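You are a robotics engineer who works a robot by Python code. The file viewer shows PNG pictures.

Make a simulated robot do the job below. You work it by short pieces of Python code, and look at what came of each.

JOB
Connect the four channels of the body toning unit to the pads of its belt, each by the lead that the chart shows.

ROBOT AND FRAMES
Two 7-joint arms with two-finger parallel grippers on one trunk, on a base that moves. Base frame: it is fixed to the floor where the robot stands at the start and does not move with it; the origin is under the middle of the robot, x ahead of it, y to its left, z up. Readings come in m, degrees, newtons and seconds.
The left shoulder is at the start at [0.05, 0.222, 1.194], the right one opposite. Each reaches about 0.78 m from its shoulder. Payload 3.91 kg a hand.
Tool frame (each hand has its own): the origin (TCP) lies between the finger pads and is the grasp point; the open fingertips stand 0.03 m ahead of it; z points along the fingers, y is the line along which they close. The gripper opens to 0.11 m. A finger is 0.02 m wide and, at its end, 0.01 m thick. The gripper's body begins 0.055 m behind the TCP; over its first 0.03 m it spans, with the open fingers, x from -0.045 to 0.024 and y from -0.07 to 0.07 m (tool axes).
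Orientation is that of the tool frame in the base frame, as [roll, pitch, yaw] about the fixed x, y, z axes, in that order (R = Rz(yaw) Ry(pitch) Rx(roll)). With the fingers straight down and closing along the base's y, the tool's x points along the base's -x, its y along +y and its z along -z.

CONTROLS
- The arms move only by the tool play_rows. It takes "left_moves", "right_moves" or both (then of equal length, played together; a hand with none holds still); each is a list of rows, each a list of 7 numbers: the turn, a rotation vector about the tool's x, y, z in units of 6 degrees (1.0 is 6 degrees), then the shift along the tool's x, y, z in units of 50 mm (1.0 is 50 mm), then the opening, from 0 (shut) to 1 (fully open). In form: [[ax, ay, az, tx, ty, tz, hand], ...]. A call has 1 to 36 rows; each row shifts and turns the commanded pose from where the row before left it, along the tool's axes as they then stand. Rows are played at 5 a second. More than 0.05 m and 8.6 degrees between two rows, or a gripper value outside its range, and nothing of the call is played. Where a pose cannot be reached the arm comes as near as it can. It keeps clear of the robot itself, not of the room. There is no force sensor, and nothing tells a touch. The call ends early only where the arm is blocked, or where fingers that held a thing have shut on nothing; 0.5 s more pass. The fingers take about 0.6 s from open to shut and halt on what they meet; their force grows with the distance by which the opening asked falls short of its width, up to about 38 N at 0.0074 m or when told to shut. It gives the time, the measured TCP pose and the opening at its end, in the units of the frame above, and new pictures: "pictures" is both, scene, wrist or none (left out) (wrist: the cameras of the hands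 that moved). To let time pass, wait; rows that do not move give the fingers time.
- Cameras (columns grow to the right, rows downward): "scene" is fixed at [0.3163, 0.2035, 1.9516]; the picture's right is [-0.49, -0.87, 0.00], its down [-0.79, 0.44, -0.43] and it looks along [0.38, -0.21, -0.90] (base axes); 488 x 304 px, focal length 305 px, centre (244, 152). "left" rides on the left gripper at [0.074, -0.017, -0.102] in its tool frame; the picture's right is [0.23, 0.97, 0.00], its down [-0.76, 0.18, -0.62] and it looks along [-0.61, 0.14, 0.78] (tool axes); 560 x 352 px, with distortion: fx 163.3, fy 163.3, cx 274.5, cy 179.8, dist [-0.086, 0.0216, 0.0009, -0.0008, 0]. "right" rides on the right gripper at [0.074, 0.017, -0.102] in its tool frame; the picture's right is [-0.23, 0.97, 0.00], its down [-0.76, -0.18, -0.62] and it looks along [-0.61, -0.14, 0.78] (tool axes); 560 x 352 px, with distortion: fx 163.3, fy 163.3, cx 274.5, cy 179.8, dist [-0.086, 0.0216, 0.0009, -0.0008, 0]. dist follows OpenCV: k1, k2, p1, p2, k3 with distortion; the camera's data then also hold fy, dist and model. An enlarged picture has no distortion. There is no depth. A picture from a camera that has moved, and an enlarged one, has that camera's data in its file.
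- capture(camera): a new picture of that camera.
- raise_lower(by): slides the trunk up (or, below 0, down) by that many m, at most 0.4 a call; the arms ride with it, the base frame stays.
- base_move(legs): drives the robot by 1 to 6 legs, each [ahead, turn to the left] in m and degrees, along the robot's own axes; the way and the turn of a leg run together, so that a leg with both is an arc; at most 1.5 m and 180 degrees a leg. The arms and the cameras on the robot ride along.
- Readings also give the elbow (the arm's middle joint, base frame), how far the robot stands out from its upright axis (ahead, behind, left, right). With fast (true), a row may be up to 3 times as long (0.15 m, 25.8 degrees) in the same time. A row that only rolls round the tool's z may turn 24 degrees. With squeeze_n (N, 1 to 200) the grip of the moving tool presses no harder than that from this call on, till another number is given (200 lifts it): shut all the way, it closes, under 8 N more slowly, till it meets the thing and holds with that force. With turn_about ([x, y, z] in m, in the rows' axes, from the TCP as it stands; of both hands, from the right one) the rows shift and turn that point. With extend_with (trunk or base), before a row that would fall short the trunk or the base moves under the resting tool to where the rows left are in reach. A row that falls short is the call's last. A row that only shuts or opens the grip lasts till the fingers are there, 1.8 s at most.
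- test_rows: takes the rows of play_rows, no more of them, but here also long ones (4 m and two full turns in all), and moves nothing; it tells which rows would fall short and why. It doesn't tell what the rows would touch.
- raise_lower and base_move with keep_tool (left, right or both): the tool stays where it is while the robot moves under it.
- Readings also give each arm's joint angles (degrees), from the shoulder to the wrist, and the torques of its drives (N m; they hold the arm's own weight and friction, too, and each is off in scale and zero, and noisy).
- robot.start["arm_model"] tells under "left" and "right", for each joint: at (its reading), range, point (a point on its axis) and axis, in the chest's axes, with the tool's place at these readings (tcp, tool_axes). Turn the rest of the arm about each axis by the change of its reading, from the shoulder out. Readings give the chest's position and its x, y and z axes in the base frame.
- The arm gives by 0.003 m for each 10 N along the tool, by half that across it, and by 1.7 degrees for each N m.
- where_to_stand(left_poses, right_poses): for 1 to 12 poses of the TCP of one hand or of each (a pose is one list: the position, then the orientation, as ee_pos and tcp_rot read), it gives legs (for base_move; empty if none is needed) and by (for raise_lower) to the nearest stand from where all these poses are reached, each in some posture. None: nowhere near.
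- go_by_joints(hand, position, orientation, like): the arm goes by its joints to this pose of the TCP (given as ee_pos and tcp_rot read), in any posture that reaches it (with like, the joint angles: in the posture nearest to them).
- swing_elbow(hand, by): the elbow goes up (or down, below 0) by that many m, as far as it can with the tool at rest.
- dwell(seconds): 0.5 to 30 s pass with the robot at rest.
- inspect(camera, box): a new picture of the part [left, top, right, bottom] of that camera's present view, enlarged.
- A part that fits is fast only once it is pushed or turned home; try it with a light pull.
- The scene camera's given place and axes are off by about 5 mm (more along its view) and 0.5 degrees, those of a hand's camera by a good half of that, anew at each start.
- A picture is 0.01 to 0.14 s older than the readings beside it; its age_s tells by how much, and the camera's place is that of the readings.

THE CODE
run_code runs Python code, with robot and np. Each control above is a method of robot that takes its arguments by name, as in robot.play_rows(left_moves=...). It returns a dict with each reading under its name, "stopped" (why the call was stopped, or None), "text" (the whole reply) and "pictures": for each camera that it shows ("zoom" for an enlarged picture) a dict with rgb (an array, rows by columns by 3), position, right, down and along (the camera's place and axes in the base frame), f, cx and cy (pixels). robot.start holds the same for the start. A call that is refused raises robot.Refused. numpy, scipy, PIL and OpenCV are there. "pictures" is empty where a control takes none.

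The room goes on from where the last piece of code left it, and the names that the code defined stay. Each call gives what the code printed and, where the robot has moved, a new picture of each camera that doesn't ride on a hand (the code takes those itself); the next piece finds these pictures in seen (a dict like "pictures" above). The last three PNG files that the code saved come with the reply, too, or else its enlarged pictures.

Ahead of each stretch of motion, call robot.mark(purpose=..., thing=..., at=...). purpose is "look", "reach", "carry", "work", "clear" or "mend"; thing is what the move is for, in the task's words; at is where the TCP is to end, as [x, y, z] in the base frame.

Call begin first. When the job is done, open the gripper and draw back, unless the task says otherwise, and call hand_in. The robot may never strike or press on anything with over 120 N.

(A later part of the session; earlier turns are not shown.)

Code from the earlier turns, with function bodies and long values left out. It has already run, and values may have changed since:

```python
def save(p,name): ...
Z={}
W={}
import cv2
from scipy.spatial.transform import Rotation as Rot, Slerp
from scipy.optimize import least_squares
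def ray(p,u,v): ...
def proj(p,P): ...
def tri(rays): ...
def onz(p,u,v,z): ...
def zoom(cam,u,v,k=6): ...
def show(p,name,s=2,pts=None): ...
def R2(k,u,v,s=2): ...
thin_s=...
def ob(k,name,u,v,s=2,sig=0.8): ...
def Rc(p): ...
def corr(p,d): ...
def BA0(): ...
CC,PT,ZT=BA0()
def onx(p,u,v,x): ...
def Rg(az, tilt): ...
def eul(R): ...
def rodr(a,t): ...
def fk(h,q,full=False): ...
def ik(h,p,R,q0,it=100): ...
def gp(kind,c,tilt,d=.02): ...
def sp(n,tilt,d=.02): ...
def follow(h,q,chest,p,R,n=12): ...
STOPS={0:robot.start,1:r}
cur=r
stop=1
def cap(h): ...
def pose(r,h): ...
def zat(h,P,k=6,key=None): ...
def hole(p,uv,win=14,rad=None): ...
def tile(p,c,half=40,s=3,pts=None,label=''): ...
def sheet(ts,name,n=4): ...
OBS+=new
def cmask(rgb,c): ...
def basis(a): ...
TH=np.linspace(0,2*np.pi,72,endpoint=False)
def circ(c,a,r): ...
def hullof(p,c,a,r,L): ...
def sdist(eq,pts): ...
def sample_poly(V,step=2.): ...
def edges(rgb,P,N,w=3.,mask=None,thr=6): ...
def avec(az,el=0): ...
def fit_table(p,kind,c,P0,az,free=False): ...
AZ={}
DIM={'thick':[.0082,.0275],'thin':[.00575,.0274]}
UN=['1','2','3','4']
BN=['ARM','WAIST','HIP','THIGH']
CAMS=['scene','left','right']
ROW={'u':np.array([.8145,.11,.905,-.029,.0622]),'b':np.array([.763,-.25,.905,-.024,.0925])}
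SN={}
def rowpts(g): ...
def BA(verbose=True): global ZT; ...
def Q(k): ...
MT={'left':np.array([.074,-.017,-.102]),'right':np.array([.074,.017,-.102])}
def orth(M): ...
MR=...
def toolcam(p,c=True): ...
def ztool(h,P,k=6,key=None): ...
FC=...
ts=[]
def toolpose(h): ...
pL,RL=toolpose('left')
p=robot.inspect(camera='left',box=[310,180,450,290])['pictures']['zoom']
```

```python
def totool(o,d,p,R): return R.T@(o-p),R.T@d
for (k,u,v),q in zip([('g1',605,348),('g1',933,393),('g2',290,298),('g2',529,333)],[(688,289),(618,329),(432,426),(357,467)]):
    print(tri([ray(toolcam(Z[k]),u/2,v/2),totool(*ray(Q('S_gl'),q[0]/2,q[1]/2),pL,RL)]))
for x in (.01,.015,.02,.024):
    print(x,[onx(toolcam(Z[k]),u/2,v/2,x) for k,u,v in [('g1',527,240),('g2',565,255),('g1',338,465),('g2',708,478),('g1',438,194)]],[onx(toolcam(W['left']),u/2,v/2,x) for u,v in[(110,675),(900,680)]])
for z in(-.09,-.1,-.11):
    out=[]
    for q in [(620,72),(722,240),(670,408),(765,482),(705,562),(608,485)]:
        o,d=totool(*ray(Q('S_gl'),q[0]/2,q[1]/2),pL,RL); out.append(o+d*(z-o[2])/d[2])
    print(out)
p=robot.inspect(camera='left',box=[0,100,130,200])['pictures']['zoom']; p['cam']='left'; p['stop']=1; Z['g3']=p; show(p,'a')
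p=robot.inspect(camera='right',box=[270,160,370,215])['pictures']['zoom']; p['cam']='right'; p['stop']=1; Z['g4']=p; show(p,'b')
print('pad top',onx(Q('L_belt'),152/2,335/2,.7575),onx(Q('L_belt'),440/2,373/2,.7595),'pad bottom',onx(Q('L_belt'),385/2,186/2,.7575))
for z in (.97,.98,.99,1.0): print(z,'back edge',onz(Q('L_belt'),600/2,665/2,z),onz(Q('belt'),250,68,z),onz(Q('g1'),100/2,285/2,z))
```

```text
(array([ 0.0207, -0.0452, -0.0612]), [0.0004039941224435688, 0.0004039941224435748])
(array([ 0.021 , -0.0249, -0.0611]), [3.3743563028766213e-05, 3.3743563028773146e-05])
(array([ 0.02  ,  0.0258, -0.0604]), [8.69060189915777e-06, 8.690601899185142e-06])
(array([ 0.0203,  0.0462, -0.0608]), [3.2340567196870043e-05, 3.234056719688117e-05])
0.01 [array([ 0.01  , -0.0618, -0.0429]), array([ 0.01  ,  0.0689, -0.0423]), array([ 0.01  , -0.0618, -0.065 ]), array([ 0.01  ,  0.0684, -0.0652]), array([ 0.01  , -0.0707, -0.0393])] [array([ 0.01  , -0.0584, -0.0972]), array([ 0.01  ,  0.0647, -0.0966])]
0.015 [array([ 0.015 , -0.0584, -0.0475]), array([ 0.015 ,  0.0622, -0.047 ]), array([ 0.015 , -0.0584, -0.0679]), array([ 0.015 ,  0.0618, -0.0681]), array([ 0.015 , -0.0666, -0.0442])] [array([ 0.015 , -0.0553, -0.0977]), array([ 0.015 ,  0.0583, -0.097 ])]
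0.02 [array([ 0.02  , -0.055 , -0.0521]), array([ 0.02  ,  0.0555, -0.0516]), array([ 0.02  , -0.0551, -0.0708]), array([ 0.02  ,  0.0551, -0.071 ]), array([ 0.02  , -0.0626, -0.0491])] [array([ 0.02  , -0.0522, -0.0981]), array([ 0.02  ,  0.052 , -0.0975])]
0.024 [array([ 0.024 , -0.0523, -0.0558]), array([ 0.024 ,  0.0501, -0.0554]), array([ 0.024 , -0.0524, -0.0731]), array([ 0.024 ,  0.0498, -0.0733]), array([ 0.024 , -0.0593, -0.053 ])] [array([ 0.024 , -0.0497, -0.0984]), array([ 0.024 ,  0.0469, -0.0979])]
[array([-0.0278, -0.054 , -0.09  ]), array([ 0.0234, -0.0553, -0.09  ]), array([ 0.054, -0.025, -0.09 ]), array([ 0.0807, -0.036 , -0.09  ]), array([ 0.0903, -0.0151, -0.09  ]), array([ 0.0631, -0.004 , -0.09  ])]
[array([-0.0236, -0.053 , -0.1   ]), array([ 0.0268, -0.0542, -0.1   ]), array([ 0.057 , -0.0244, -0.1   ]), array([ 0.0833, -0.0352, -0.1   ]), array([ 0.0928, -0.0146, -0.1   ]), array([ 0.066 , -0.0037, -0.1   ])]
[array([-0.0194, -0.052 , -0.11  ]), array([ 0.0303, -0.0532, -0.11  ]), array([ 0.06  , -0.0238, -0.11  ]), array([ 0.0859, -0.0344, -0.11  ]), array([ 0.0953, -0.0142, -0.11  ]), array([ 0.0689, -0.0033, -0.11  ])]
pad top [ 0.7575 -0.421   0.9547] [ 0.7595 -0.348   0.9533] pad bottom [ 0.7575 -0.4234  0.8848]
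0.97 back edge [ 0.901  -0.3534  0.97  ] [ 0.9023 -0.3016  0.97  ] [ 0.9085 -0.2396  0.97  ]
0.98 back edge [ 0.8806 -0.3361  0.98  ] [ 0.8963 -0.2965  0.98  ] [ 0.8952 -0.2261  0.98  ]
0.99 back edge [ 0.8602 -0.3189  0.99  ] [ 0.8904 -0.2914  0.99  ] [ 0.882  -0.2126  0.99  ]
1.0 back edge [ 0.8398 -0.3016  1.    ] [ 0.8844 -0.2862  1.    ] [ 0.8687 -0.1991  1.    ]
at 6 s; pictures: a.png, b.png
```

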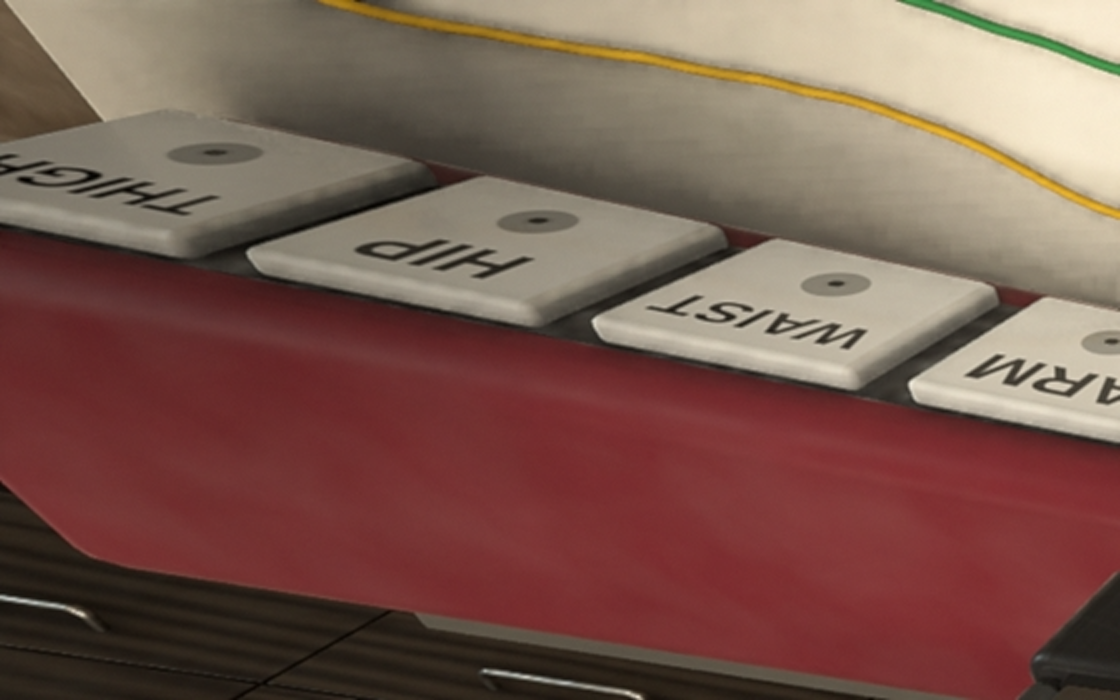

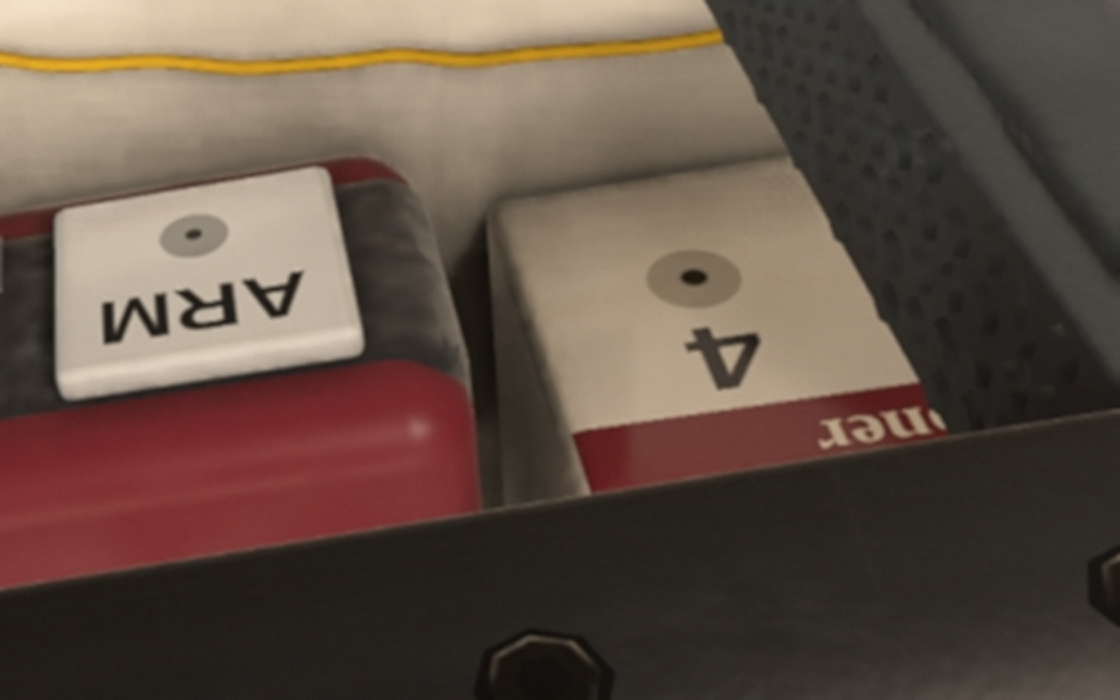

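```python
import inspect as _i
def finger_fix():
    out={}
    for h in ('left','right'):
        def f(x):
            r=[]
            for sgn in(-1,1):
                p=toolcam(Z[f'f_{h}{sgn}'])
                for c,sx in zip(FC[h,sgn],(-1,1)): r+=list(proj(p,np.array([sx*x[3],sgn*.0549,.03])+x[:3])-c)
            return r
        s=least_squares(f,[0,0,0,.009],x_scale=.001); out[h]=s.x[:3]
    return out
CPRI=np.zeros((3,6))
for h,x in finger_fix().items(): CPRI[CAMS.index(h),3:]=CC[h][3:]-MR[h].T@x
def BA(verbose=True):
    global ZT
    names=sorted({o[1] for o in OBS}-set(UN+BN)); al=UN+BN+names; idx={n:i for i,n in enumerate(al)}
    vw=lambda o:(Z[o[0]]['cam'],Z[o[0]]['stop'] if Z[o[0]]['cam']!='scene' else 0)
    views=sorted({vw(o) for o in OBS})
    vi=np.array([views.index(vw(o)) for o in OBS]); ci=np.array([CAMS.index(Z[o[0]]['cam']) for o in OBS]); pi=np.array([idx[o[1]] for o in OBS])
    Rs=np.array([Rc(Z[o[0]]) for o in OBS]); Ts=np.array([Z[o[0]]['position'] for o in OBS])
    xy=np.array([[(o[2]-Z[o[0]]['cx'])/Z[o[0]]['f'],(o[3]-Z[o[0]]['cy'])/Z[o[0]]['f']] for o in OBS]); sg=np.array([o[4]/Z[o[0]]['f'] for o in OBS])
    nv=len(views); sv=np.array([[np.radians(.08)]*3+[.0006]*3 if v[0]!='scene' else [1e-5]*6 for v in views])
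    sc=np.array([[np.radians(a)]*3+[b]*3 for a,b in ((.5,.005),(.3,.0008),(.3,.0008))])
    hz=np.array([DIM['thin'][0] if n.startswith('thin') else DIM['thick'][0] if n.startswith('thick') else 0 for n in names]); sz=np.array([.002 if n[0]=='c' else .0005 if n.endswith(('tip','tail')) else .0002 for n in names])
    def un(x): return x[:18].reshape(3,6),x[18],x[19:24],x[24:29],x[29:29+6*nv].reshape(-1,6),x[29+6*nv:].reshape(-1,3)
    def f(x):
        C,zt,gu,gb,N,P=un(x); PP=np.vstack([rowpts(gu),rowpts(gb),P]); D=C[ci]+N[vi]
        X=Rot.from_rotvec(-D[:,:3]).apply(np.einsum('nji,nj->ni',Rs,PP[pi]-Ts)-D[:,3:])
        return np.r_[((X[:,:2]/X[:,2:]-xy)/sg[:,None]).ravel(),((C-CPRI)/sc).ravel(),(N/sv).ravel(),(P[:,2]-zt-hz)/sz]
    x0=np.r_[np.ravel([CC[c] for c in CAMS]),ZT,ROW['u'],ROW['b'],np.ravel([SN.get(v,np.zeros(6)) for v in views]),np.ravel([PT[n] for n in names])]
    s=least_squares(f,x0,x_scale=.001,loss='soft_l1',f_scale=2.5)
    C,ZT,ROW['u'],ROW['b'],N,P=un(s.x); sd=un(np.sqrt(np.diag(np.linalg.inv(s.jac.T@s.jac))))
    for i,c in enumerate(CAMS): CC[c]=C[i]
    for i,v in enumerate(views): SN[v]=N[i]
    for n,p in zip(al,np.vstack([rowpts(ROW['u']),rowpts(ROW['b']),P])): PT[n]=p
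    print('BA cost',round(s.cost,1),len(OBS),'table',round(ZT,4),round(sd[1],4))
    if verbose:
        print('unit',ROW['u'],sd[2]); print('belt',ROW['b'],sd[3])
        for i,c in enumerate(CAMS): print(c,np.degrees(C[i,:3]).round(2),C[i,3:])
        print('fingers',finger_fix())
    for v in views:
        if v[1]==stop and v[0]!='scene': print(v,np.degrees(SN[v][:3]).round(2),SN[v][3:])
    e=np.linalg.norm(s.fun[:2*len(OBS)].reshape(-1,2),axis=1); print([(OBS[i][0],float(round(e[i],1))) for i in np.where(e>3)[0]])
BA()
HP=np.array([[x,y,z] for x in(-.022,0,.022) for y in np.linspace(-.055,.055,7) for z in(-.052,-.06,-.07,-.08,-.1)]+[[-.045,y,z] for y in(-.03,0,.03) for z in(-.055,-.085)]+[[.045*np.cos(t),.045*np.sin(t),-.1] for t in TH[::6]])
def hpts(h):
    s=-1 if h=='left' else 1
    return np.vstack([HP,[[x,s*y,z] for x in(.058,.098) for y in(0,.037) for z in(-.09,-.125)]])
def boxes():
    u=ROW['u'];b=ROW['b']
    return [(u,[0,-.14,-.05],[.15,.14,.082]),(b,[0,-.178,-.025],[.012,.178,.052]),(b,[.009,-.205,-.05],[.14,.205,.076])]
def clear(h,p,R):
    X=p+hpts(h)@R.T; out=[]
    for g,lo,hi in boxes():
        Y=(X-g[:3])@Rot.from_euler('z',g[3]).as_matrix(); out.append(np.linalg.norm(np.maximum(0,np.maximum(lo-Y,Y-hi)),axis=1).min())
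    return min(out)
def ease(t): return t*t*(3-2*t)
def path(p0,R0,p1,R1,n,g0,g1,c0=None,c1=None,rot=(0,1),gr=(0,1)):
    a=p0+((p1-p0)/3 if c0 is None else np.array(c0)); b=p1+((p0-p1)/3 if c1 is None else np.array(c1)); rv=Rot.from_matrix(R0.T@R1).as_rotvec(); out=[]
    for t in ease(np.arange(1,n+1)/n):
        s=np.clip((t-rot[0])/(rot[1]-rot[0]),0,1); u=np.clip((t-gr[0])/(gr[1]-gr[0]),0,1)
        out.append(((1-t)**3*p0+3*t*(1-t)**2*a+3*t*t*(1-t)*b+t**3*p1,R0@Rot.from_rotvec(rv*s).as_matrix(),g0+(g1-g0)*u))
    return out
def torows(p,R,pp):
    rows=[]
    for p1,R1,g in pp:
        rows.append([float(a) for a in np.r_[np.degrees(Rot.from_matrix(R.T@R1).as_rotvec())/6,R.T@(p1-p)/.05,np.clip(g/.11,0,1)]]); p,R=p1,R1
    return rows
def test(PP):
    kw={h+'_moves':torows(*toolpose(h),pp) for h,pp in PP.items()}
    for h,pp in PP.items():
        a=np.array(kw[h+'_moves']); print(h,'clear',round(min(clear(h,p,R) for p,R,g in pp),4),'max deg',np.linalg.norm(a[:,:3],axis=1).max().round(2)*6,'max m',np.linalg.norm(a[:,3:6],axis=1).max().round(2)*.05)
    print(robot.test_rows(**kw)['text'])
WH={}
def play(PP,**k):
    global cur,stop
    r=robot.play_rows(**{h+'_moves':torows(*toolpose(h),pp) for h,pp in PP.items()},**k); cur=r; stop+=1; STOPS[stop]=r
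    for h in('left','right'): W[h]=cap(h); WH[h,stop]=W[h]
    print('stop',stop,'t',r['clock'],'stopped:',r['stopped'],'chest',r['chest position'])
    for h,pp in PP.items():
        p,R=toolpose(h); print(h,'ee',r[h+'_ee_pos'],'by cam',p,'miss mm',((p-pp[-1][0])*1000).round(1),'deg',np.degrees(Rot.from_matrix(R@pp[-1][1].T).as_rotvec()).round(2),'gap',r[h+'_finger_gap'],'\n  q',r[h+'_joint angles'],'tq',r[h+'_joint torques'])
    return r
TILT={'thick':12,'thin':7}; HAND={'thick':'left','thin':'right'}; KIND={'left':'thick','right':'thin'}; BACK=.003
def low(R,g): return min((R@[x,y,0])[2] for x in(-.0095,.0095) for y in(-g/2-.008,g/2+.008))
def grasp(n,up=0,roll=0,g=0,off=(0,0,0),az=None,clr=.0008,tilt=None):
    kind=n.split('_')[0]; az=AZ[n] if az is None else az; a=avec(az)
    R=Rot.from_rotvec(a*np.radians(roll)).as_matrix()@Rg(np.degrees(az),TILT[kind] if tilt is None else tilt)
    G=PT[n]-BACK*a+off; ztip=PT[n][2]-DIM[kind][0]+clr-low(R,g); s=(ztip-G[2])/R[2,2]
    return G+R[:,2]*(s-.03-up),R
azb=ROW['b'][3]-np.pi/2
gl=grasp('thick_yellow',.03); gr=grasp('thin_yellow',.03,8,.024,[-.003,0,0],azb-.02)
print(gl,gr)
PP={'left':path(*toolpose('left'),*gl,18,.11,.04,c1=[-.02,-.02,.1],rot=(0,.95)),'right':path(*toolpose('right'),*gr,18,.11,.024,c1=[-.02,.02,.1],rot=(0,.95))}
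test(PP)
print(clear('right',*grasp('thin_yellow',0,8,.024,[-.003,0,0],azb-.02)),clear('right',*grasp('thin_yellow',0,0,.014,[-.015,0,0],azb)))
```

```text
BA cost 28.4 94 table 0.8577 0.0014
unit [ 0.8124  0.1102  0.9075 -0.0326  0.062 ] [0.0016 0.0012 0.0014 0.0031 0.0002]
belt [ 0.7603 -0.2496  0.9066 -0.0283  0.092 ] [0.0017 0.0014 0.0014 0.0029 0.0003]
scene [-0.32 -0.96  0.31] [ 0.0013 -0.0018  0.0014]
left [-0.26  0.14  0.08] [-0.0003 -0.0011 -0.0026]
right [-0.28 -0.13  0.29] [ 0.0018 -0.0019 -0.0011]
fingers {'left': array([0.0002, 0.0001, 0.0004]), 'right': array([-0.0001,  0.    , -0.0004])}
('left', 1) [ 0.    0.04 -0.03] [ 0.0001 -0.0002  0.0001]
('right', 1) [-0.04  0.02  0.  ] [ 0.0002  0.0002 -0.0001]
[('S_b2', 3.7)]
(array([0.786 , 0.3935, 0.9191]), array([[-0.0863, -0.9961,  0.0183],
       [-0.9743,  0.0882,  0.2071],
       [-0.2079,  0.    , -0.9781]])) (array([ 0.699 , -0.3942,  0.9214]), array([[ 0.0649,  0.9891,  0.1321],
       [ 0.9906, -0.0478, -0.1284],
       [-0.1207,  0.1392, -0.9829]]))
left clear 0.0256 max deg 7.4399999999999995 max m 0.034999999999999996
right clear 0.018 max deg 8.16 max m 0.038500000000000006
every row is in reach
0.004906064109642406 0.006240641649918909
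at 6 s; pictures: scene
```

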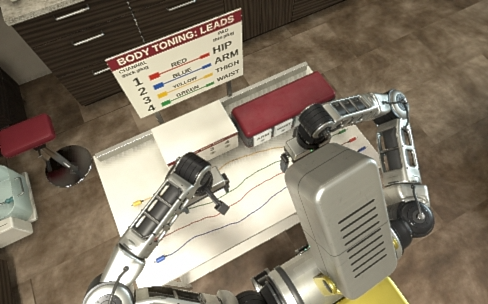

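```python
def mark(purpose,thing,at): robot.mark(purpose=purpose,thing=thing,at=[round(float(a),4) for a in at])
mark('reach','the two plugs of the yellow lead',gl[0])
play(PP)
for h in W: show(W[h],h)
ts=[]
for h in W:
    n=KIND[h]+'_yellow'; k=f'{h}{stop}_{n}'; p=zat(h,PT[n],6,k); im=p['rgb'].copy(); V,_=hullof(Q(k),PT[n],avec(AZ[n]),*DIM[KIND[h]]); cv2.polylines(im,[V.astype(np.int32)],True,(255,0,255)); ts.append(cv2.resize(im,(560,350)))
sheet(ts,'a',2)
```

```text
stop 2 t 10.4 stopped: None chest [0.2238, 0.0003, 1.1932]
left ee [0.7853, 0.3941, 0.9181] by cam [0.7855 0.3941 0.9178] miss mm [-0.5  0.6 -1.3] deg [-0.01  0.01  0.04] gap 0.0389 
  q [94.1, 39.9, -119.7, 57.6, 95.6, -71.5, 102.6] tq [10.66, 0.01, 4.23, -1.59, -0.23, 0.03, -0.1]
right ee [0.6993, -0.3944, 0.9218] by cam [ 0.6987 -0.3949  0.9207] miss mm [-0.2 -0.7 -0.7] deg [ 0.37  0.16 -0.11] gap 0.0241 
  q [82.9, 64.9, -96.5, 92.1, -103.8, 74.1, -56.5] tq [12.59, 0.59, 4.05, -1.02, -0.14, -0.2, -0.18]
at 10 s; pictures: scene, left.png, right.png, a.png
```

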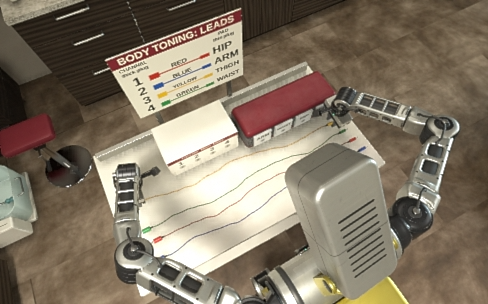

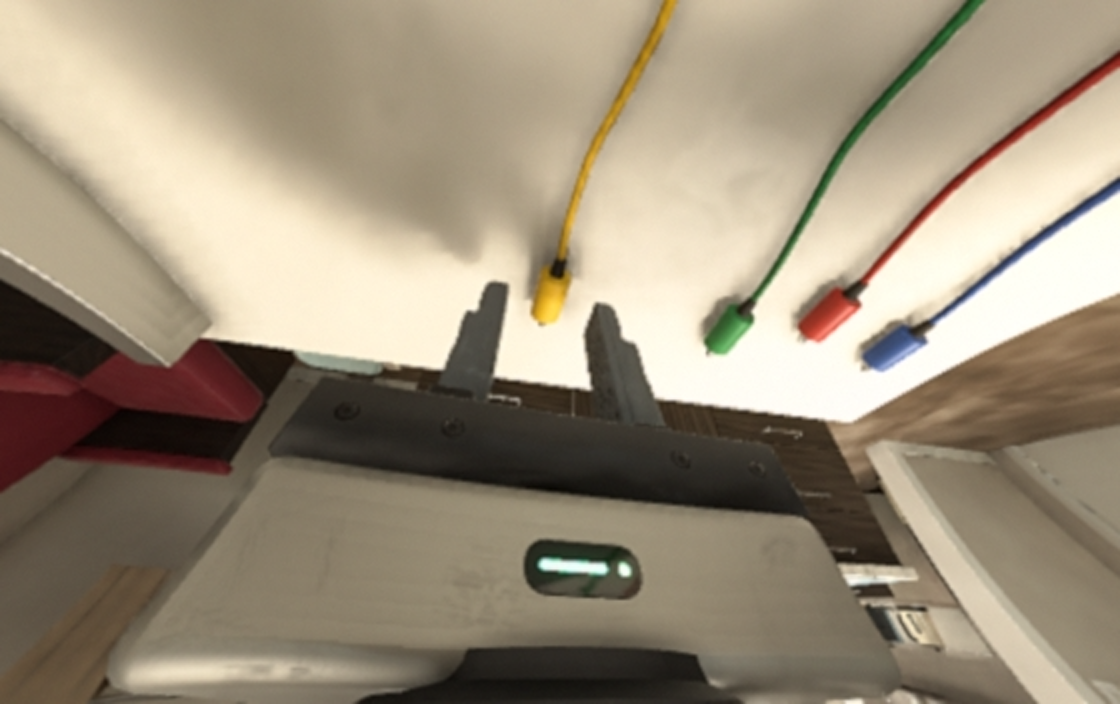

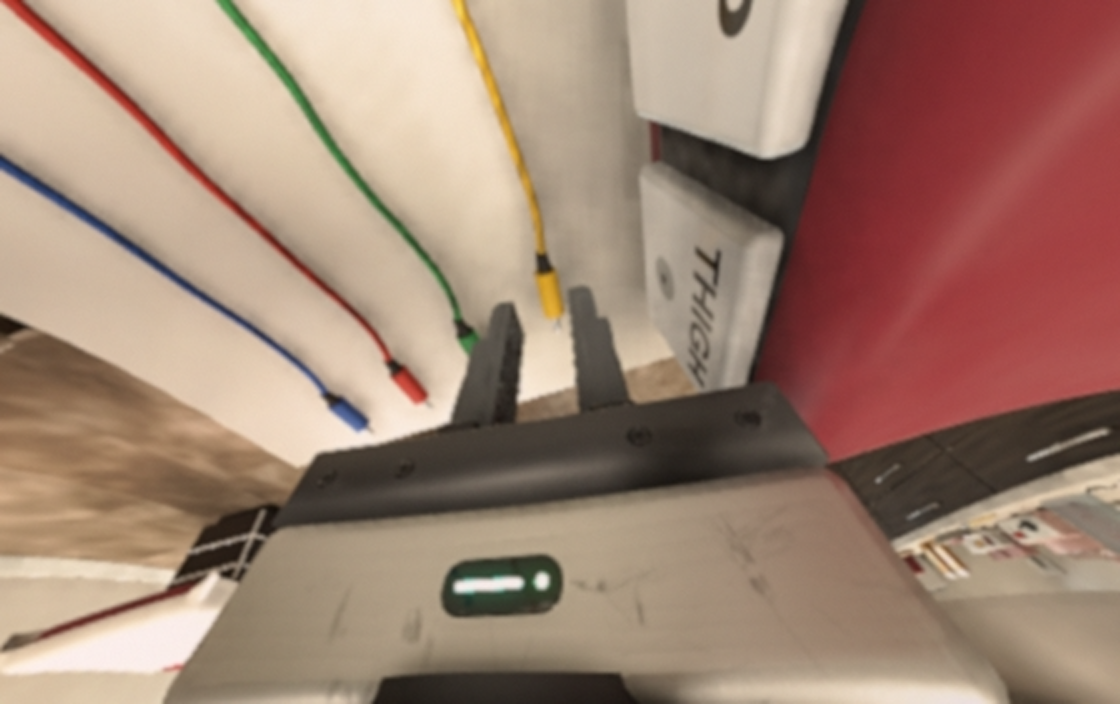

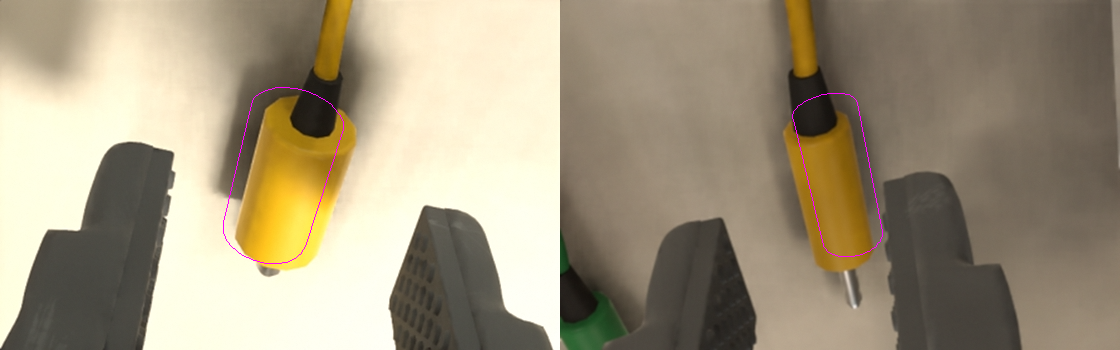

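```python
def see_plugs(h,names,add=True,free=False):
    ts=[]
    for n in names:
        kind,c=n.split('_')[:2]; k=f'{h}{stop}_{n}'; p=zat(h,PT[n],6,k)
        C,az,r_,L,E,res=fit_table(Q(k),kind,c,PT[n],AZ[n],free); uv=proj(Q(k),C)
        print(k,C,'d mm',((C-PT[n])*1000).round(1),'az',round(np.degrees(az),1),round(np.degrees(AZ[n]),1),round(r_*2000,2),round(L*1000,2),len(E),round(res,2)); ts.append(tile(p,uv,140,1,E,k))
        if add: OBS.append((k,n,*uv,.7))
    return ts
def see_socks(h,names,win=20):
    ts=[]
    for n in names:
        k=f'{h}{stop}_{n}'; p=zat(h,PT[n],6,k); uv=proj(Q(k),PT[n]); z=(PT[n]-p['position'])@p['along']
        c=hole(p,uv,win,(.0055 if n in UN else .004)*p['f']/z); print(k,uv.round(1),c.round(1)); ts.append(tile(p,c,70,2,label=k)); OBS.append((k,n,c[0],c[1],.5))
    return ts
ts=see_plugs('left',['thick_'+c for c in thin_s])+see_plugs('right',['thin_yellow','thin_red','thin_blue'])+see_socks('right',['THIGH'],30)
sheet(ts,'a'); BA()
_=see_plugs('left',['thick_'+c for c in thin_s],False,True)+see_plugs('right',['thin_yellow','thin_red','thin_blue'],False,True)
```

```text
left2_thick_yellow [0.7848 0.409  0.8658] d mm [-2.5  1.3  0. ] az 85.4 84.9 16.4 27.5 212 0.43
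left2_thick_green [0.6781 0.4154 0.8659] d mm [-1.1  1.1  0. ] az 88.6 88.8 16.4 27.5 205 0.5
left2_thick_red [0.6275 0.3936 0.8659] d mm [-1.3  1.5  0. ] az 88.3 88.8 16.4 27.5 233 0.33
left2_thick_blue [0.5639 0.41   0.8659] d mm [-0.5  1.1  0. ] az 89.2 89.4 16.4 27.5 216 0.19
right2_thin_yellow [ 0.7071 -0.4074  0.8634] d mm [-2.5 -2.6  0. ] az -95.3 -95.1 11.5 27.4 180 0.46
right2_thin_red [ 0.6034 -0.4377  0.8634] d mm [-2.3 -2.   0. ] az -92.3 -91.4 11.5 27.4 148 0.52
right2_thin_blue [ 0.5517 -0.4453  0.8634] d mm [-2.3 -2.1  0. ] az -90.6 -90.4 11.5 27.4 102 0.12
right2_THIGH [268.5 181.3] [249.  203.3]
BA cost 37.5 102 table 0.8569 0.0009
unit [ 0.8106  0.1099  0.9066 -0.033   0.062 ] [0.0006 0.0006 0.001  0.0017 0.0001]
belt [ 0.7582 -0.2502  0.9058 -0.0288  0.0921] [0.0006 0.0006 0.001  0.0014 0.0001]
scene [-0.38 -0.91  0.32] [ 0.0016 -0.0012  0.0006]
left [-0.18  0.14  0.13] [-0.0002 -0.0021 -0.0036]
right [-0.21 -0.15  0.26] [ 0.0014 -0.0031 -0.002 ]
fingers {'left': array([ 0.0018, -0.0002,  0.0004]), 'right': array([ 0.0016, -0.    , -0.0003])}
('left', 2) [-0.01 -0.    0.03] [-0.0003 -0.0001 -0.0006]
('right', 2) [-0.01  0.03 -0.08] [ 0.0002 -0.0004 -0.0004]
[('S_b2', 3.7)]
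left2_thick_yellow [0.7852 0.4076 0.8651] d mm [-0.1  0.1  0. ] az 84.7 84.9 16.77 27.18 212 0.25
left2_thick_green [0.6774 0.4145 0.865 ] d mm [-0.1 -0.   0. ] az 88.3 88.8 17.0 27.11 203 0.07
left2_thick_red [0.627  0.3922 0.8652] d mm [ 0.1 -0.   0. ] az 88.3 88.8 16.94 27.43 235 0.07
left2_thick_blue [0.5626 0.4091 0.8651] d mm [ 0.1 -0.   0. ] az 89.0 89.4 16.59 27.54 215 0.06
right2_thin_yellow [ 0.7077 -0.4054  0.8626] d mm [0.2 0.1 0. ] az -95.6 -95.1 11.82 27.26 177 0.15
right2_thin_red [ 0.6036 -0.4363  0.8626] d mm [0.1 0.  0. ] az -91.5 -91.4 11.88 27.14 148 0.08
right2_thin_blue [ 0.5518 -0.4438  0.8627] d mm [0.1 0.1 0. ] az -90.6 -90.4 11.96 27.01 104 0.09
at 10 s; pictures: a.png
```

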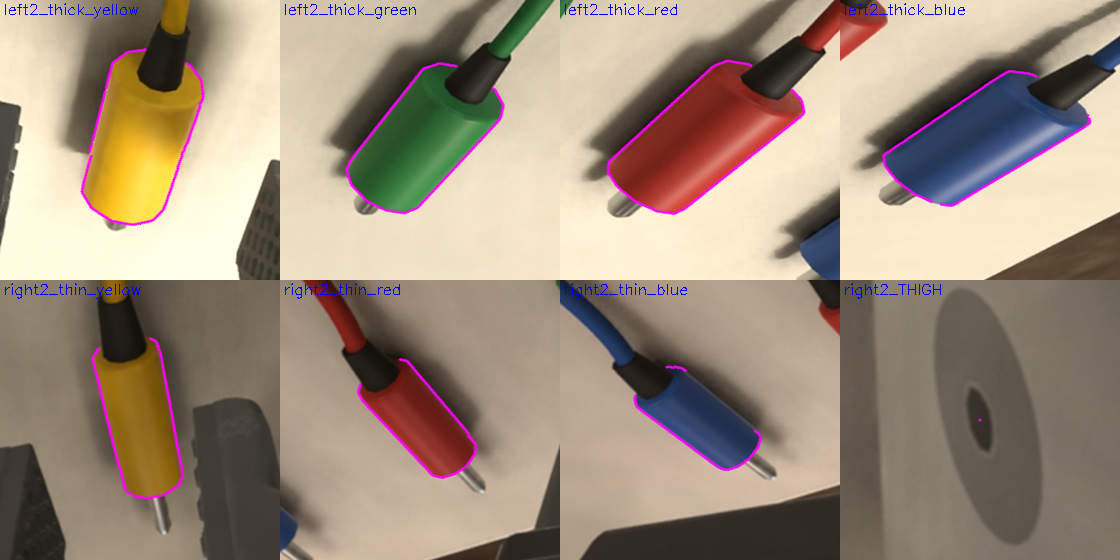

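```python
DIM={'thick':[.00842,.0273],'thin':[.00594,.0271]}
for it in range(4):
    ff=finger_fix(); com=np.array([(ff['left'][0]+ff['right'][0])/2,0,0])
    for h,x in ff.items(): CPRI[CAMS.index(h),3:]=CC[h][3:]-MR[h].T@(x-com)
    BA(it==3)
FF=finger_fix()
for h in W:
    for sgn in(-1,1):
        p=toolcam(Z[f'f_{h}{sgn}'])
        pts={('left',-1):[(307.5,212.5),(245,318),(308,104),(120,340)],('left',1):[(230.5,194.5),(289,348),(278,106.5),(424,348)],('right',-1):[(326.5,200),(264,348),(278,110),(135,348)],('right',1):[(254,224),(330,348),(253,114),(445,348)]}[h,sgn]
        out=[]
        for q in pts:
            o,d=ray(p,*q); out.append((o+d*(sgn*.0549+FF[h][1]-o[1])/d[1])[[0,2]])
        print(h,sgn,out)
AZ['thin_yellow']=np.radians(-95.4); AZ['thick_yellow']=np.radians(84.7)
for h in W:
    p,R=toolpose(h); print(h,p,cur[h+'_ee_pos'],R.T@(PT[KIND[h]+'_yellow']-p))
```

```text
BA cost 69.2 102 table 0.8569 0.0008
('left', 2) [-0.03  0.01  0.07] [-0.0001  0.0002 -0.0008]
('right', 2) [ 0.09 -0.02  0.02] [-0.0002 -0.0007  0.0005]
[('S_b2', 3.7), ('pr', 3.9), ('L_thin', 6.6), ('right2_thin_yellow', 4.1)]
BA cost 68.5 102 table 0.8571 0.0008
('left', 2) [-0.03  0.01  0.06] [-0.0001  0.0004 -0.0007]
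('right', 2) [ 0.09 -0.02  0.02] [-0.0002 -0.0005  0.0006]
[('S_b2', 3.7), ('pr', 3.9), ('L_thin', 6.6), ('right2_thin_yellow', 4.1)]
BA cost 68.4 102 table 0.8571 0.0008
('left', 2) [-0.04  0.01  0.06] [-0.0001  0.0004 -0.0007]
('right', 2) [ 0.09 -0.02  0.03] [-0.0002 -0.0005  0.0006]
[('S_b2', 3.7), ('pr', 3.9), ('L_thin', 6.6), ('right2_thin_yellow', 4.2)]
BA cost 68.3 102 table 0.8571 0.0008
unit [ 0.8085  0.1107  0.9065 -0.031   0.0619] [0.0006 0.0006 0.0009 0.0017 0.0001]
belt [ 0.757  -0.2491  0.9057 -0.0264  0.092 ] [0.0006 0.0006 0.0009 0.0014 0.0001]
scene [-0.53 -0.85  0.18] [ 0.0006 -0.0025  0.0012]
left [-0.08  0.24  0.08] [ 0.0001 -0.0026 -0.0047]
right [-0.07 -0.12  0.22] [ 0.0011 -0.0037 -0.0025]
fingers {'left': array([0.0032, 0.0001, 0.    ]), 'right': array([ 0.0027, -0.    , -0.0001])}
('left', 2) [-0.04  0.01  0.06] [-0.0001  0.0004 -0.0006]
('right', 2) [ 0.09 -0.02  0.03] [-0.0002 -0.0004  0.0006]
[('S_b2', 3.7), ('pr', 3.9), ('L_thin', 6.6), ('right2_thin_yellow', 4.2)]
left -1 [array([-0.0063,  0.03  ]), array([-0.0058, -0.0003]), array([0.0127, 0.0301]), array([ 0.0158, -0.0334])]
left 1 [array([-0.0064,  0.0302]), array([-0.0073, -0.0071]), array([0.0126, 0.0298]), array([ 0.0145, -0.0277])]
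right -1 [array([-0.0067,  0.0299]), array([-0.0064, -0.0064]), array([0.0122, 0.0301]), array([ 0.0139, -0.0252])]
right 1 [array([-0.007 ,  0.0299]), array([-0.0056, -0.0053]), array([0.0123, 0.0298]), array([ 0.0164, -0.0334])]
left [0.7856 0.3939 0.9186] [0.7853, 0.3941, 0.9181] [-0.0018  0.0046  0.0547]
right [ 0.6987 -0.3948  0.9198] [0.6993, -0.3944, 0.9218] [-0.0039 -0.0004  0.058 ]
at 10 s; pictures: none, as the robot has not moved
```

```python
_zat=zat
def zat(h,P,k=6,key=None):
    if key and key in Z: return Z[key]
    return _zat(h,P,k,key)
OBS[:]=[o for o in OBS if not(Z[o[0]]['stop']==2 and o[1].startswith('thi'))]
ts=see_plugs('left',['thick_'+c for c in thin_s])+see_plugs('right',['thin_yellow','thin_red','thin_blue'])
for it in range(4):
    ff=finger_fix(); com=np.array([(ff['left'][0]+ff['right'][0])/2,0,0])
    for h,x in ff.items(): CPRI[CAMS.index(h),3:]=CC[h][3:]-MR[h].T@(x-com)
    BA(it==3)
FF=finger_fix()
for h in W:
    p,R=toolpose(h); print(h,p,cur[h+'_ee_pos'],R.T@(PT[KIND[h]+'_yellow']-p))
p=zat('scene',toolpose('right')[0]+[0,0,.03],6); show(p,'a')
```

```text
left2_thick_yellow [0.7844 0.4066 0.8655] d mm [ 2.3 -0.9  0. ] az 84.7 84.7 16.84 27.3 213 0.24
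left2_thick_green [0.6764 0.4135 0.8652] d mm [ 1.5 -1.4  0. ] az 88.5 88.8 16.84 27.3 203 0.41
left2_thick_red [0.6261 0.3911 0.8657] d mm [ 1.9 -1.1  0. ] az 88.2 88.8 16.84 27.3 235 0.34
left2_thick_blue [0.5613 0.4079 0.8654] d mm [ 1.4 -1.1  0. ] az 89.4 89.4 16.84 27.3 217 0.42
right2_thin_yellow [ 0.7074 -0.4032  0.8631] d mm [1.9 2.4 0. ] az -95.9 -95.4 11.88 27.1 179 0.44
right2_thin_red [ 0.6047 -0.4335  0.8631] d mm [2.1 2.2 0. ] az -91.2 -91.4 11.88 27.1 150 0.35
right2_thin_blue [ 0.5536 -0.4409  0.8629] d mm [2.6 2.3 0. ] az -90.4 -90.4 11.88 27.1 105 0.08
BA cost 32.2 102 table 0.857 0.0008
('left', 2) [-0.03  0.    0.02] [-0.0002  0.0006 -0.0004]
('right', 2) [-0.04  0.03 -0.08] [ 0.0002  0.0002 -0.0001]
[('S_b2', 3.7)]
BA cost 32.2 102 table 0.8568 0.0008
('left', 2) [-0.03  0.    0.02] [-0.0003  0.0005 -0.0004]
('right', 2) [-0.04  0.03 -0.08] [ 0.0001  0.0002 -0.0001]
[('S_b2', 3.7)]
BA cost 32.2 102 table 0.8568 0.0008
('left', 2) [-0.03  0.    0.02] [-0.0003  0.0005 -0.0004]
('right', 2) [-0.04  0.03 -0.08] [ 0.0001  0.0002 -0.0001]
[('S_b2', 3.7)]
BA cost 32.2 102 table 0.8568 0.0008
unit [ 0.8102  0.11    0.9068 -0.0329  0.062 ] [0.0006 0.0005 0.0009 0.0017 0.0001]
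belt [ 0.7579 -0.25    0.9059 -0.0287  0.0921] [0.0006 0.0006 0.0009 0.0014 0.0001]
scene [-0.36 -0.95  0.32] [ 0.0025 -0.0005  0.0004]
left [-0.25  0.15  0.11] [-0.     -0.0028 -0.0041]
right [-0.29 -0.13  0.27] [ 0.0011 -0.0039 -0.0024]
fingers {'left': array([ 0.0025, -0.0001,  0.0003]), 'right': array([ 0.0024, -0.0001, -0.0002])}
('left', 2) [-0.03  0.    0.02] [-0.0003  0.0005 -0.0004]
('right', 2) [-0.04  0.03 -0.08] [ 0.0001  0.0002 -0.0001]
[('S_b2', 3.7)]
left [0.7858 0.3942 0.9185] [0.7853, 0.3941, 0.9181] [-0.0019  0.002   0.055 ]
right [ 0.6989 -0.395   0.921 ] [0.6993, -0.3944, 0.9218] [-0.0029  0.001   0.0598]
at 10 s; pictures: a.png
```

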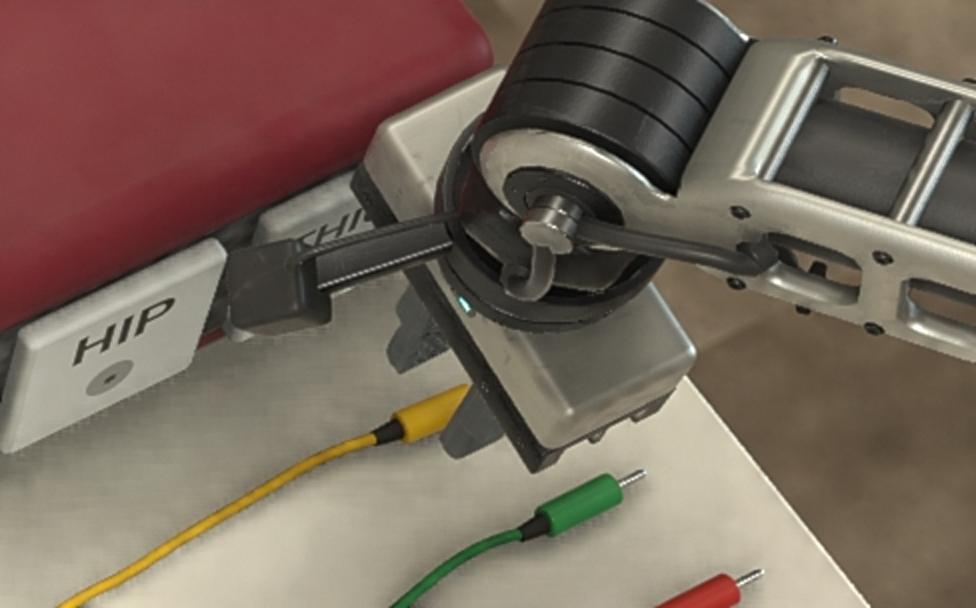

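```python
def grasp(n,up=0,roll=0,g=0,off=(0,0,0),az=None,clr=.0008,tilt=None):
    kind=n.split('_')[0]; az=AZ[n] if az is None else az; a=avec(az)
    R=Rot.from_rotvec(a*np.radians(roll)).as_matrix()@Rg(np.degrees(az),TILT[kind] if tilt is None else tilt)
    G=PT[n]-BACK*a+off; ztip=PT[n][2]-DIM[kind][0]+clr-low(R,g); s=(ztip-G[2])/R[2,2]
    return G+R[:,2]*(s-.03-up)-R@FF[HAND[kind]],R
azb=ROW['b'][3]-np.pi/2
gl=grasp('thick_yellow',clr=.0015); g1=grasp('thin_yellow',0,8,.024,[-.002,0,0],azb-.02,clr=.0012); g2=grasp('thin_yellow',0,0,.016,[-.015,0,0],azb)
PP={'left':path(*toolpose('left'),*gl,11,.04,.026,c1=-gl[1][:,2]*.012),'right':path(*toolpose('right'),*g1,6,.024,.024,c1=-g1[1][:,2]*.012)+path(*g1,*g2,5,.024,.016,gr=(0,.1))}
test(PP)
mark('reach','the two plugs of the yellow lead',gl[0])
play(PP)
ts=[]
for h in W:
    p=ztool(h,[0,0,.026],6,f'{h}{stop}_hand'); ts.append(cv2.resize(p['rgb'],(560,350)))
sheet(ts,'a',2); show(W['right'],'b')
```

```text
left clear 0.0272 max deg 0.06 max m 0.004
right clear 0.0037 max deg 2.4000000000000004 max m 0.007000000000000001
every row is in reach
stop 3 t 13.0 stopped: None chest [0.2235, 0.0007, 1.1931]
left ee [0.7844, 0.4014, 0.8919] by cam [0.7835 0.4002 0.8925] miss mm [-0.7 -1.7  2.1] deg [-0.03  0.01 -0.08] gap 0.0273 
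  q [91.5, 39.2, -121.6, 55.2, 96.9, -67.7, 101.0] tq [10.04, 0.8, 3.27, -2.04, -0.24, -0.18, -0.09]
right ee [0.6944, -0.3999, 0.891] by cam [ 0.6932 -0.3998  0.8907] miss mm [0.7 1.7 2.3] deg [ 0.01 -0.38 -0.21] gap 0.0154 
  q [80.0, 60.7, -97.4, 84.3, -100.1, 76.3, -62.1] tq [9.1, 0.58, 2.2, -0.8, 0.87, 0.52, -0.23]
at 13 s; pictures: scene, a.png, b.png
```

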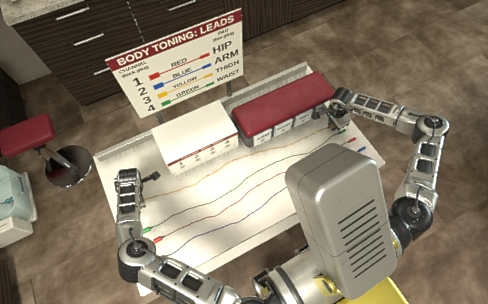

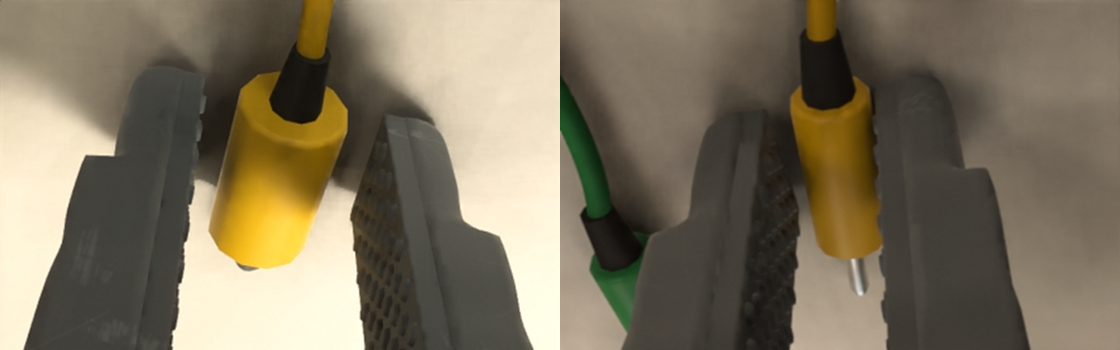

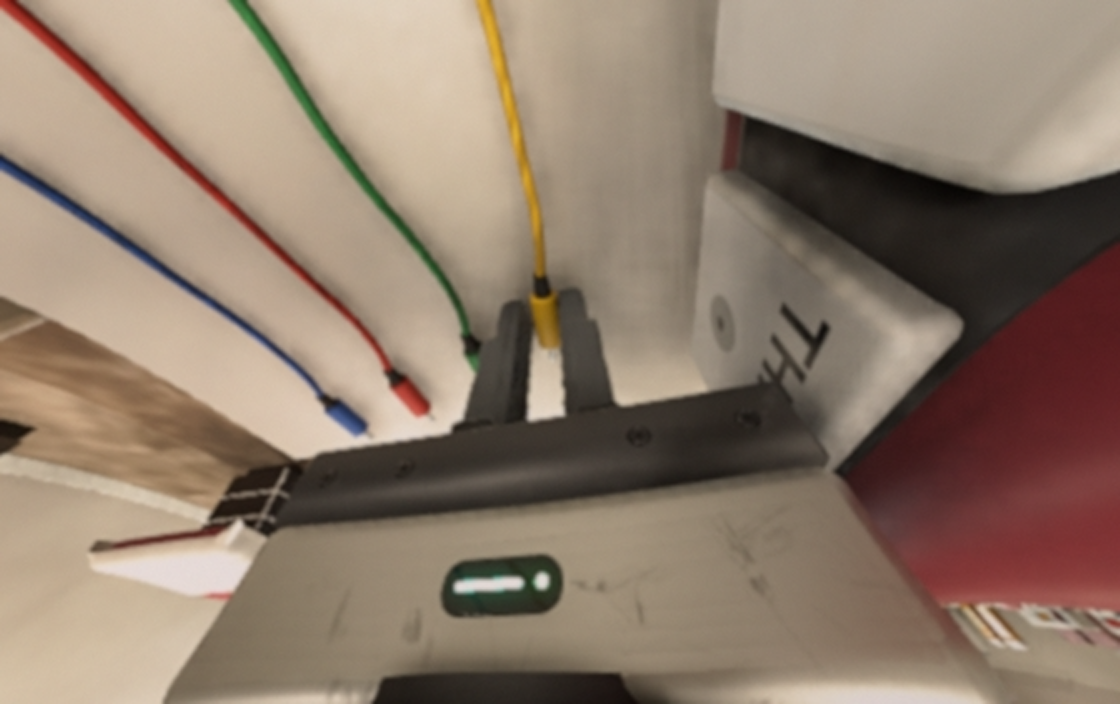

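```python
ts=see_plugs('left',['thick_'+c for c in thin_s])+see_plugs('right',['thin_red','thin_blue'])+see_socks('right',['THIGH'],30)
sheet(ts,'a'); BA()
FF=finger_fix()
for h in W:
    p,R=toolpose(h); tip=p+R@(FF[h]+[0,0,.03]); print(h,p,cur[h+'_ee_pos'],'target',PP[h][-1][0],'lowest corner over table',tip[2]+low(R,cur[h+'_finger_gap'])-ZT)
    for s in (1,2,3):
        r=STOPS[s]; print(s,fk(h,r[h+'_joint angles'])[0]+[.2237,.0004,1.1935],r[h+'_ee_pos'])
```

```text
left3_thick_yellow [0.7846 0.4072 0.8652] d mm [-0.3 -0.5  0. ] az 84.3 84.7 16.84 27.3 213 0.45
left3_thick_green [0.6754 0.4144 0.8651] d mm [-1.6 -0.2  0. ] az 87.9 88.8 16.84 27.3 228 0.65
left3_thick_red [0.6248 0.3918 0.8652] d mm [-1.7 -0.5  0. ] az 88.3 88.8 16.84 27.3 258 0.09
left3_thick_blue [0.5592 0.4091 0.8652] d mm [-2.9 -0.   0. ] az 89.4 89.4 16.84 27.3 244 0.33
right3_thin_red [ 0.6024 -0.435   0.8627] d mm [-0.7  1.2  0. ] az -91.8 -91.4 11.88 27.1 162 0.42
right3_thin_blue [ 0.5508 -0.4424  0.8627] d mm [-0.6  1.3  0. ] az -90.5 -90.4 11.88 27.1 135 0.07
right3_THIGH [268.  177.5] [261.9 170.6]
BA cost 36.2 109 table 0.8572 0.0007
unit [ 0.81    0.1099  0.9071 -0.0332  0.062 ] [0.0005 0.0005 0.0008 0.0016 0.0001]
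belt [ 0.7576 -0.2498  0.9063 -0.029   0.092 ] [0.0005 0.0005 0.0008 0.0013 0.0001]
scene [-0.35 -0.93  0.34] [ 0.0022 -0.0004  0.0012]
left [-0.24  0.13  0.11] [-0.0001 -0.0026 -0.0039]
right [-0.28 -0.15  0.28] [ 0.0013 -0.0036 -0.0024]
fingers {'left': array([ 0.0023, -0.0001,  0.0005]), 'right': array([ 0.0021,  0.    , -0.0004])}
('left', 3) [ 0.01 -0.04 -0.04] [-0.0001  0.      0.0008]
('right', 3) [-0.01  0.02  0.01] [0.0004 0.0005 0.0002]
[('S_b2', 3.7)]
left [0.7837 0.4009 0.892 ] [0.7844, 0.4014, 0.8919] target [0.7843 0.4019 0.8904] lowest corner over table 0.002524803846509549
1 [0.5817 0.1872 1.1679] [0.5805, 0.1863, 1.1683]
2 [0.785  0.3942 0.9186] [0.7853, 0.3941, 0.9181]
3 [0.7835 0.402  0.8923] [0.7844, 0.4014, 0.8919]
right [ 0.6936 -0.4004  0.891 ] [0.6944, -0.3999, 0.891] target [ 0.6926 -0.4015  0.8885] lowest corner over table 0.002869750367163748
1 [ 0.549  -0.1012  1.1748] [0.5499, -0.1017, 1.175]
2 [ 0.6989 -0.3936  0.9215] [0.6993, -0.3944, 0.9218]
3 [ 0.6938 -0.3992  0.8911] [0.6944, -0.3999, 0.891]
at 13 s; pictures: a.png
```

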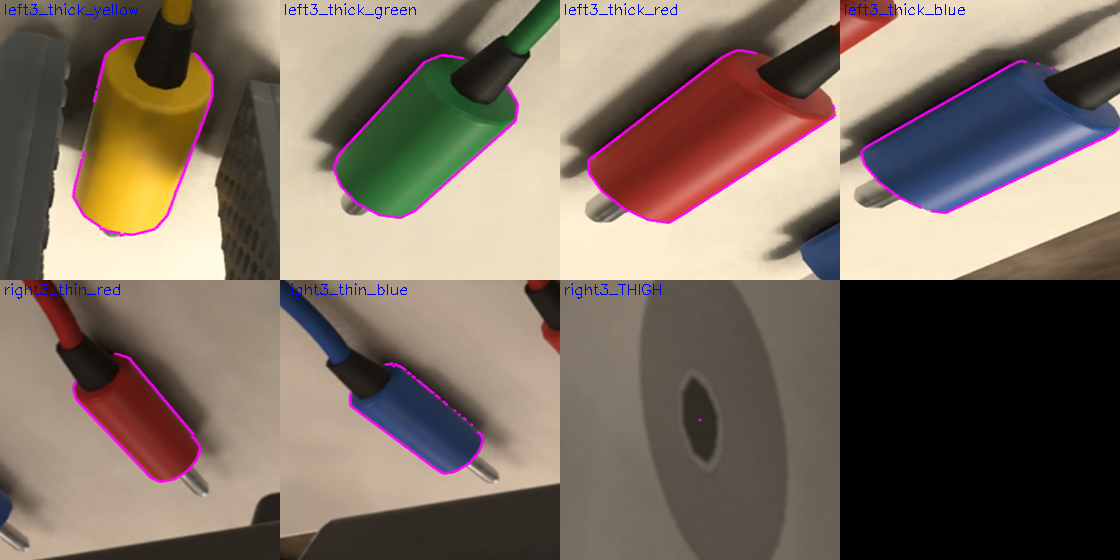

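```python
def jac(h,q,pt=(0,0,.027)):
    p,R,pts,axs=fk(h,q,True); return np.cross(axs,p+R@pt-pts)
def dforce(h,a,b):
    dt=np.array(STOPS[b][h+'_joint torques'])-STOPS[a][h+'_joint torques']; J=jac(h,STOPS[b][h+'_joint angles']); w=1/np.array([.6,.6,.5,.4,.15,.15,.1])
    F=np.linalg.lstsq(J*w[:,None],-dt*w,rcond=None)[0]; return F.round(1),(dt+J@F).round(2)
for h in W: print(h,dforce(h,2,3))
def fit_hand(h,c,x0=None,key=None,prior=None):
    # plug in the tool frame: centre(3), yaw, pitch (of the pin from -x toward +z)
    kind=KIND[h]; r,L=DIM[kind]; key=key or f'{h}{stop}_hand'
    if key not in Z: ztool(h,[-.004,0,.026],6,key)
    p=toolcam(Z[key]); m=cmask(p['rgb'],c)
    x=np.array([-.001,0,.027,0,np.radians(TILT[kind])*.01] if x0 is None else x0,float); xs=x.copy()
    for w in (12,6,3,2.5):
        V,_=hullof(p,x[:3],pax(x),r,L); E,_=edges(p['rgb'],*sample_poly(V),w,m)
        f=lambda y:np.r_[sdist(hullof(p,y[:3],pax(y),r,L)[1],E),[] if prior is None else np.repeat((y-xs)/prior/10,100)]
        s=least_squares(f,x,loss='soft_l1',f_scale=w/4,x_scale=.001); x=s.x
    return x,E,np.median(np.abs(s.fun[:len(E)]))
def pax(x): return avec(np.pi-x[3]*100,x[4]*100)
ts=[]
for h in W:
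    x,E,res=fit_hand(h,'yellow'); print(h,x[:3]*1000,np.degrees(x[3:]*100),len(E),res); ts.append(tile(Z[f'{h}{stop}_hand'],E.mean(0),140,2,E))
    p,R=toolpose(h); print('  centre over table',(p+R@x[:3])[2]-ZT)
sheet(ts,'a',2)
p=zat('scene',toolpose('right')[0]+[0,0,.02],6); show(p,'b')
```

```text
left (array([ 0.8, -1.1,  1. ]), array([ 0.16,  0.07, -0.31, -0.29,  0.11,  0.02,  0.01]))
right (array([ 4.8, -1.6,  4.1]), array([-0.21,  0.04,  0.38, -0.72,  0.16, -0.01, -0.05]))
left [-0.5846 -0.6388 26.9177] [ 0.1949 13.387 ] 214 0.35407072912519766
  centre over table 0.00860145389814837
right [-0.1545  0.4133 27.3752] [-6.2425  7.4244] 116 0.22194368746501425
  centre over table 0.006653057004504359
at 13 s; pictures: a.png, b.png
```

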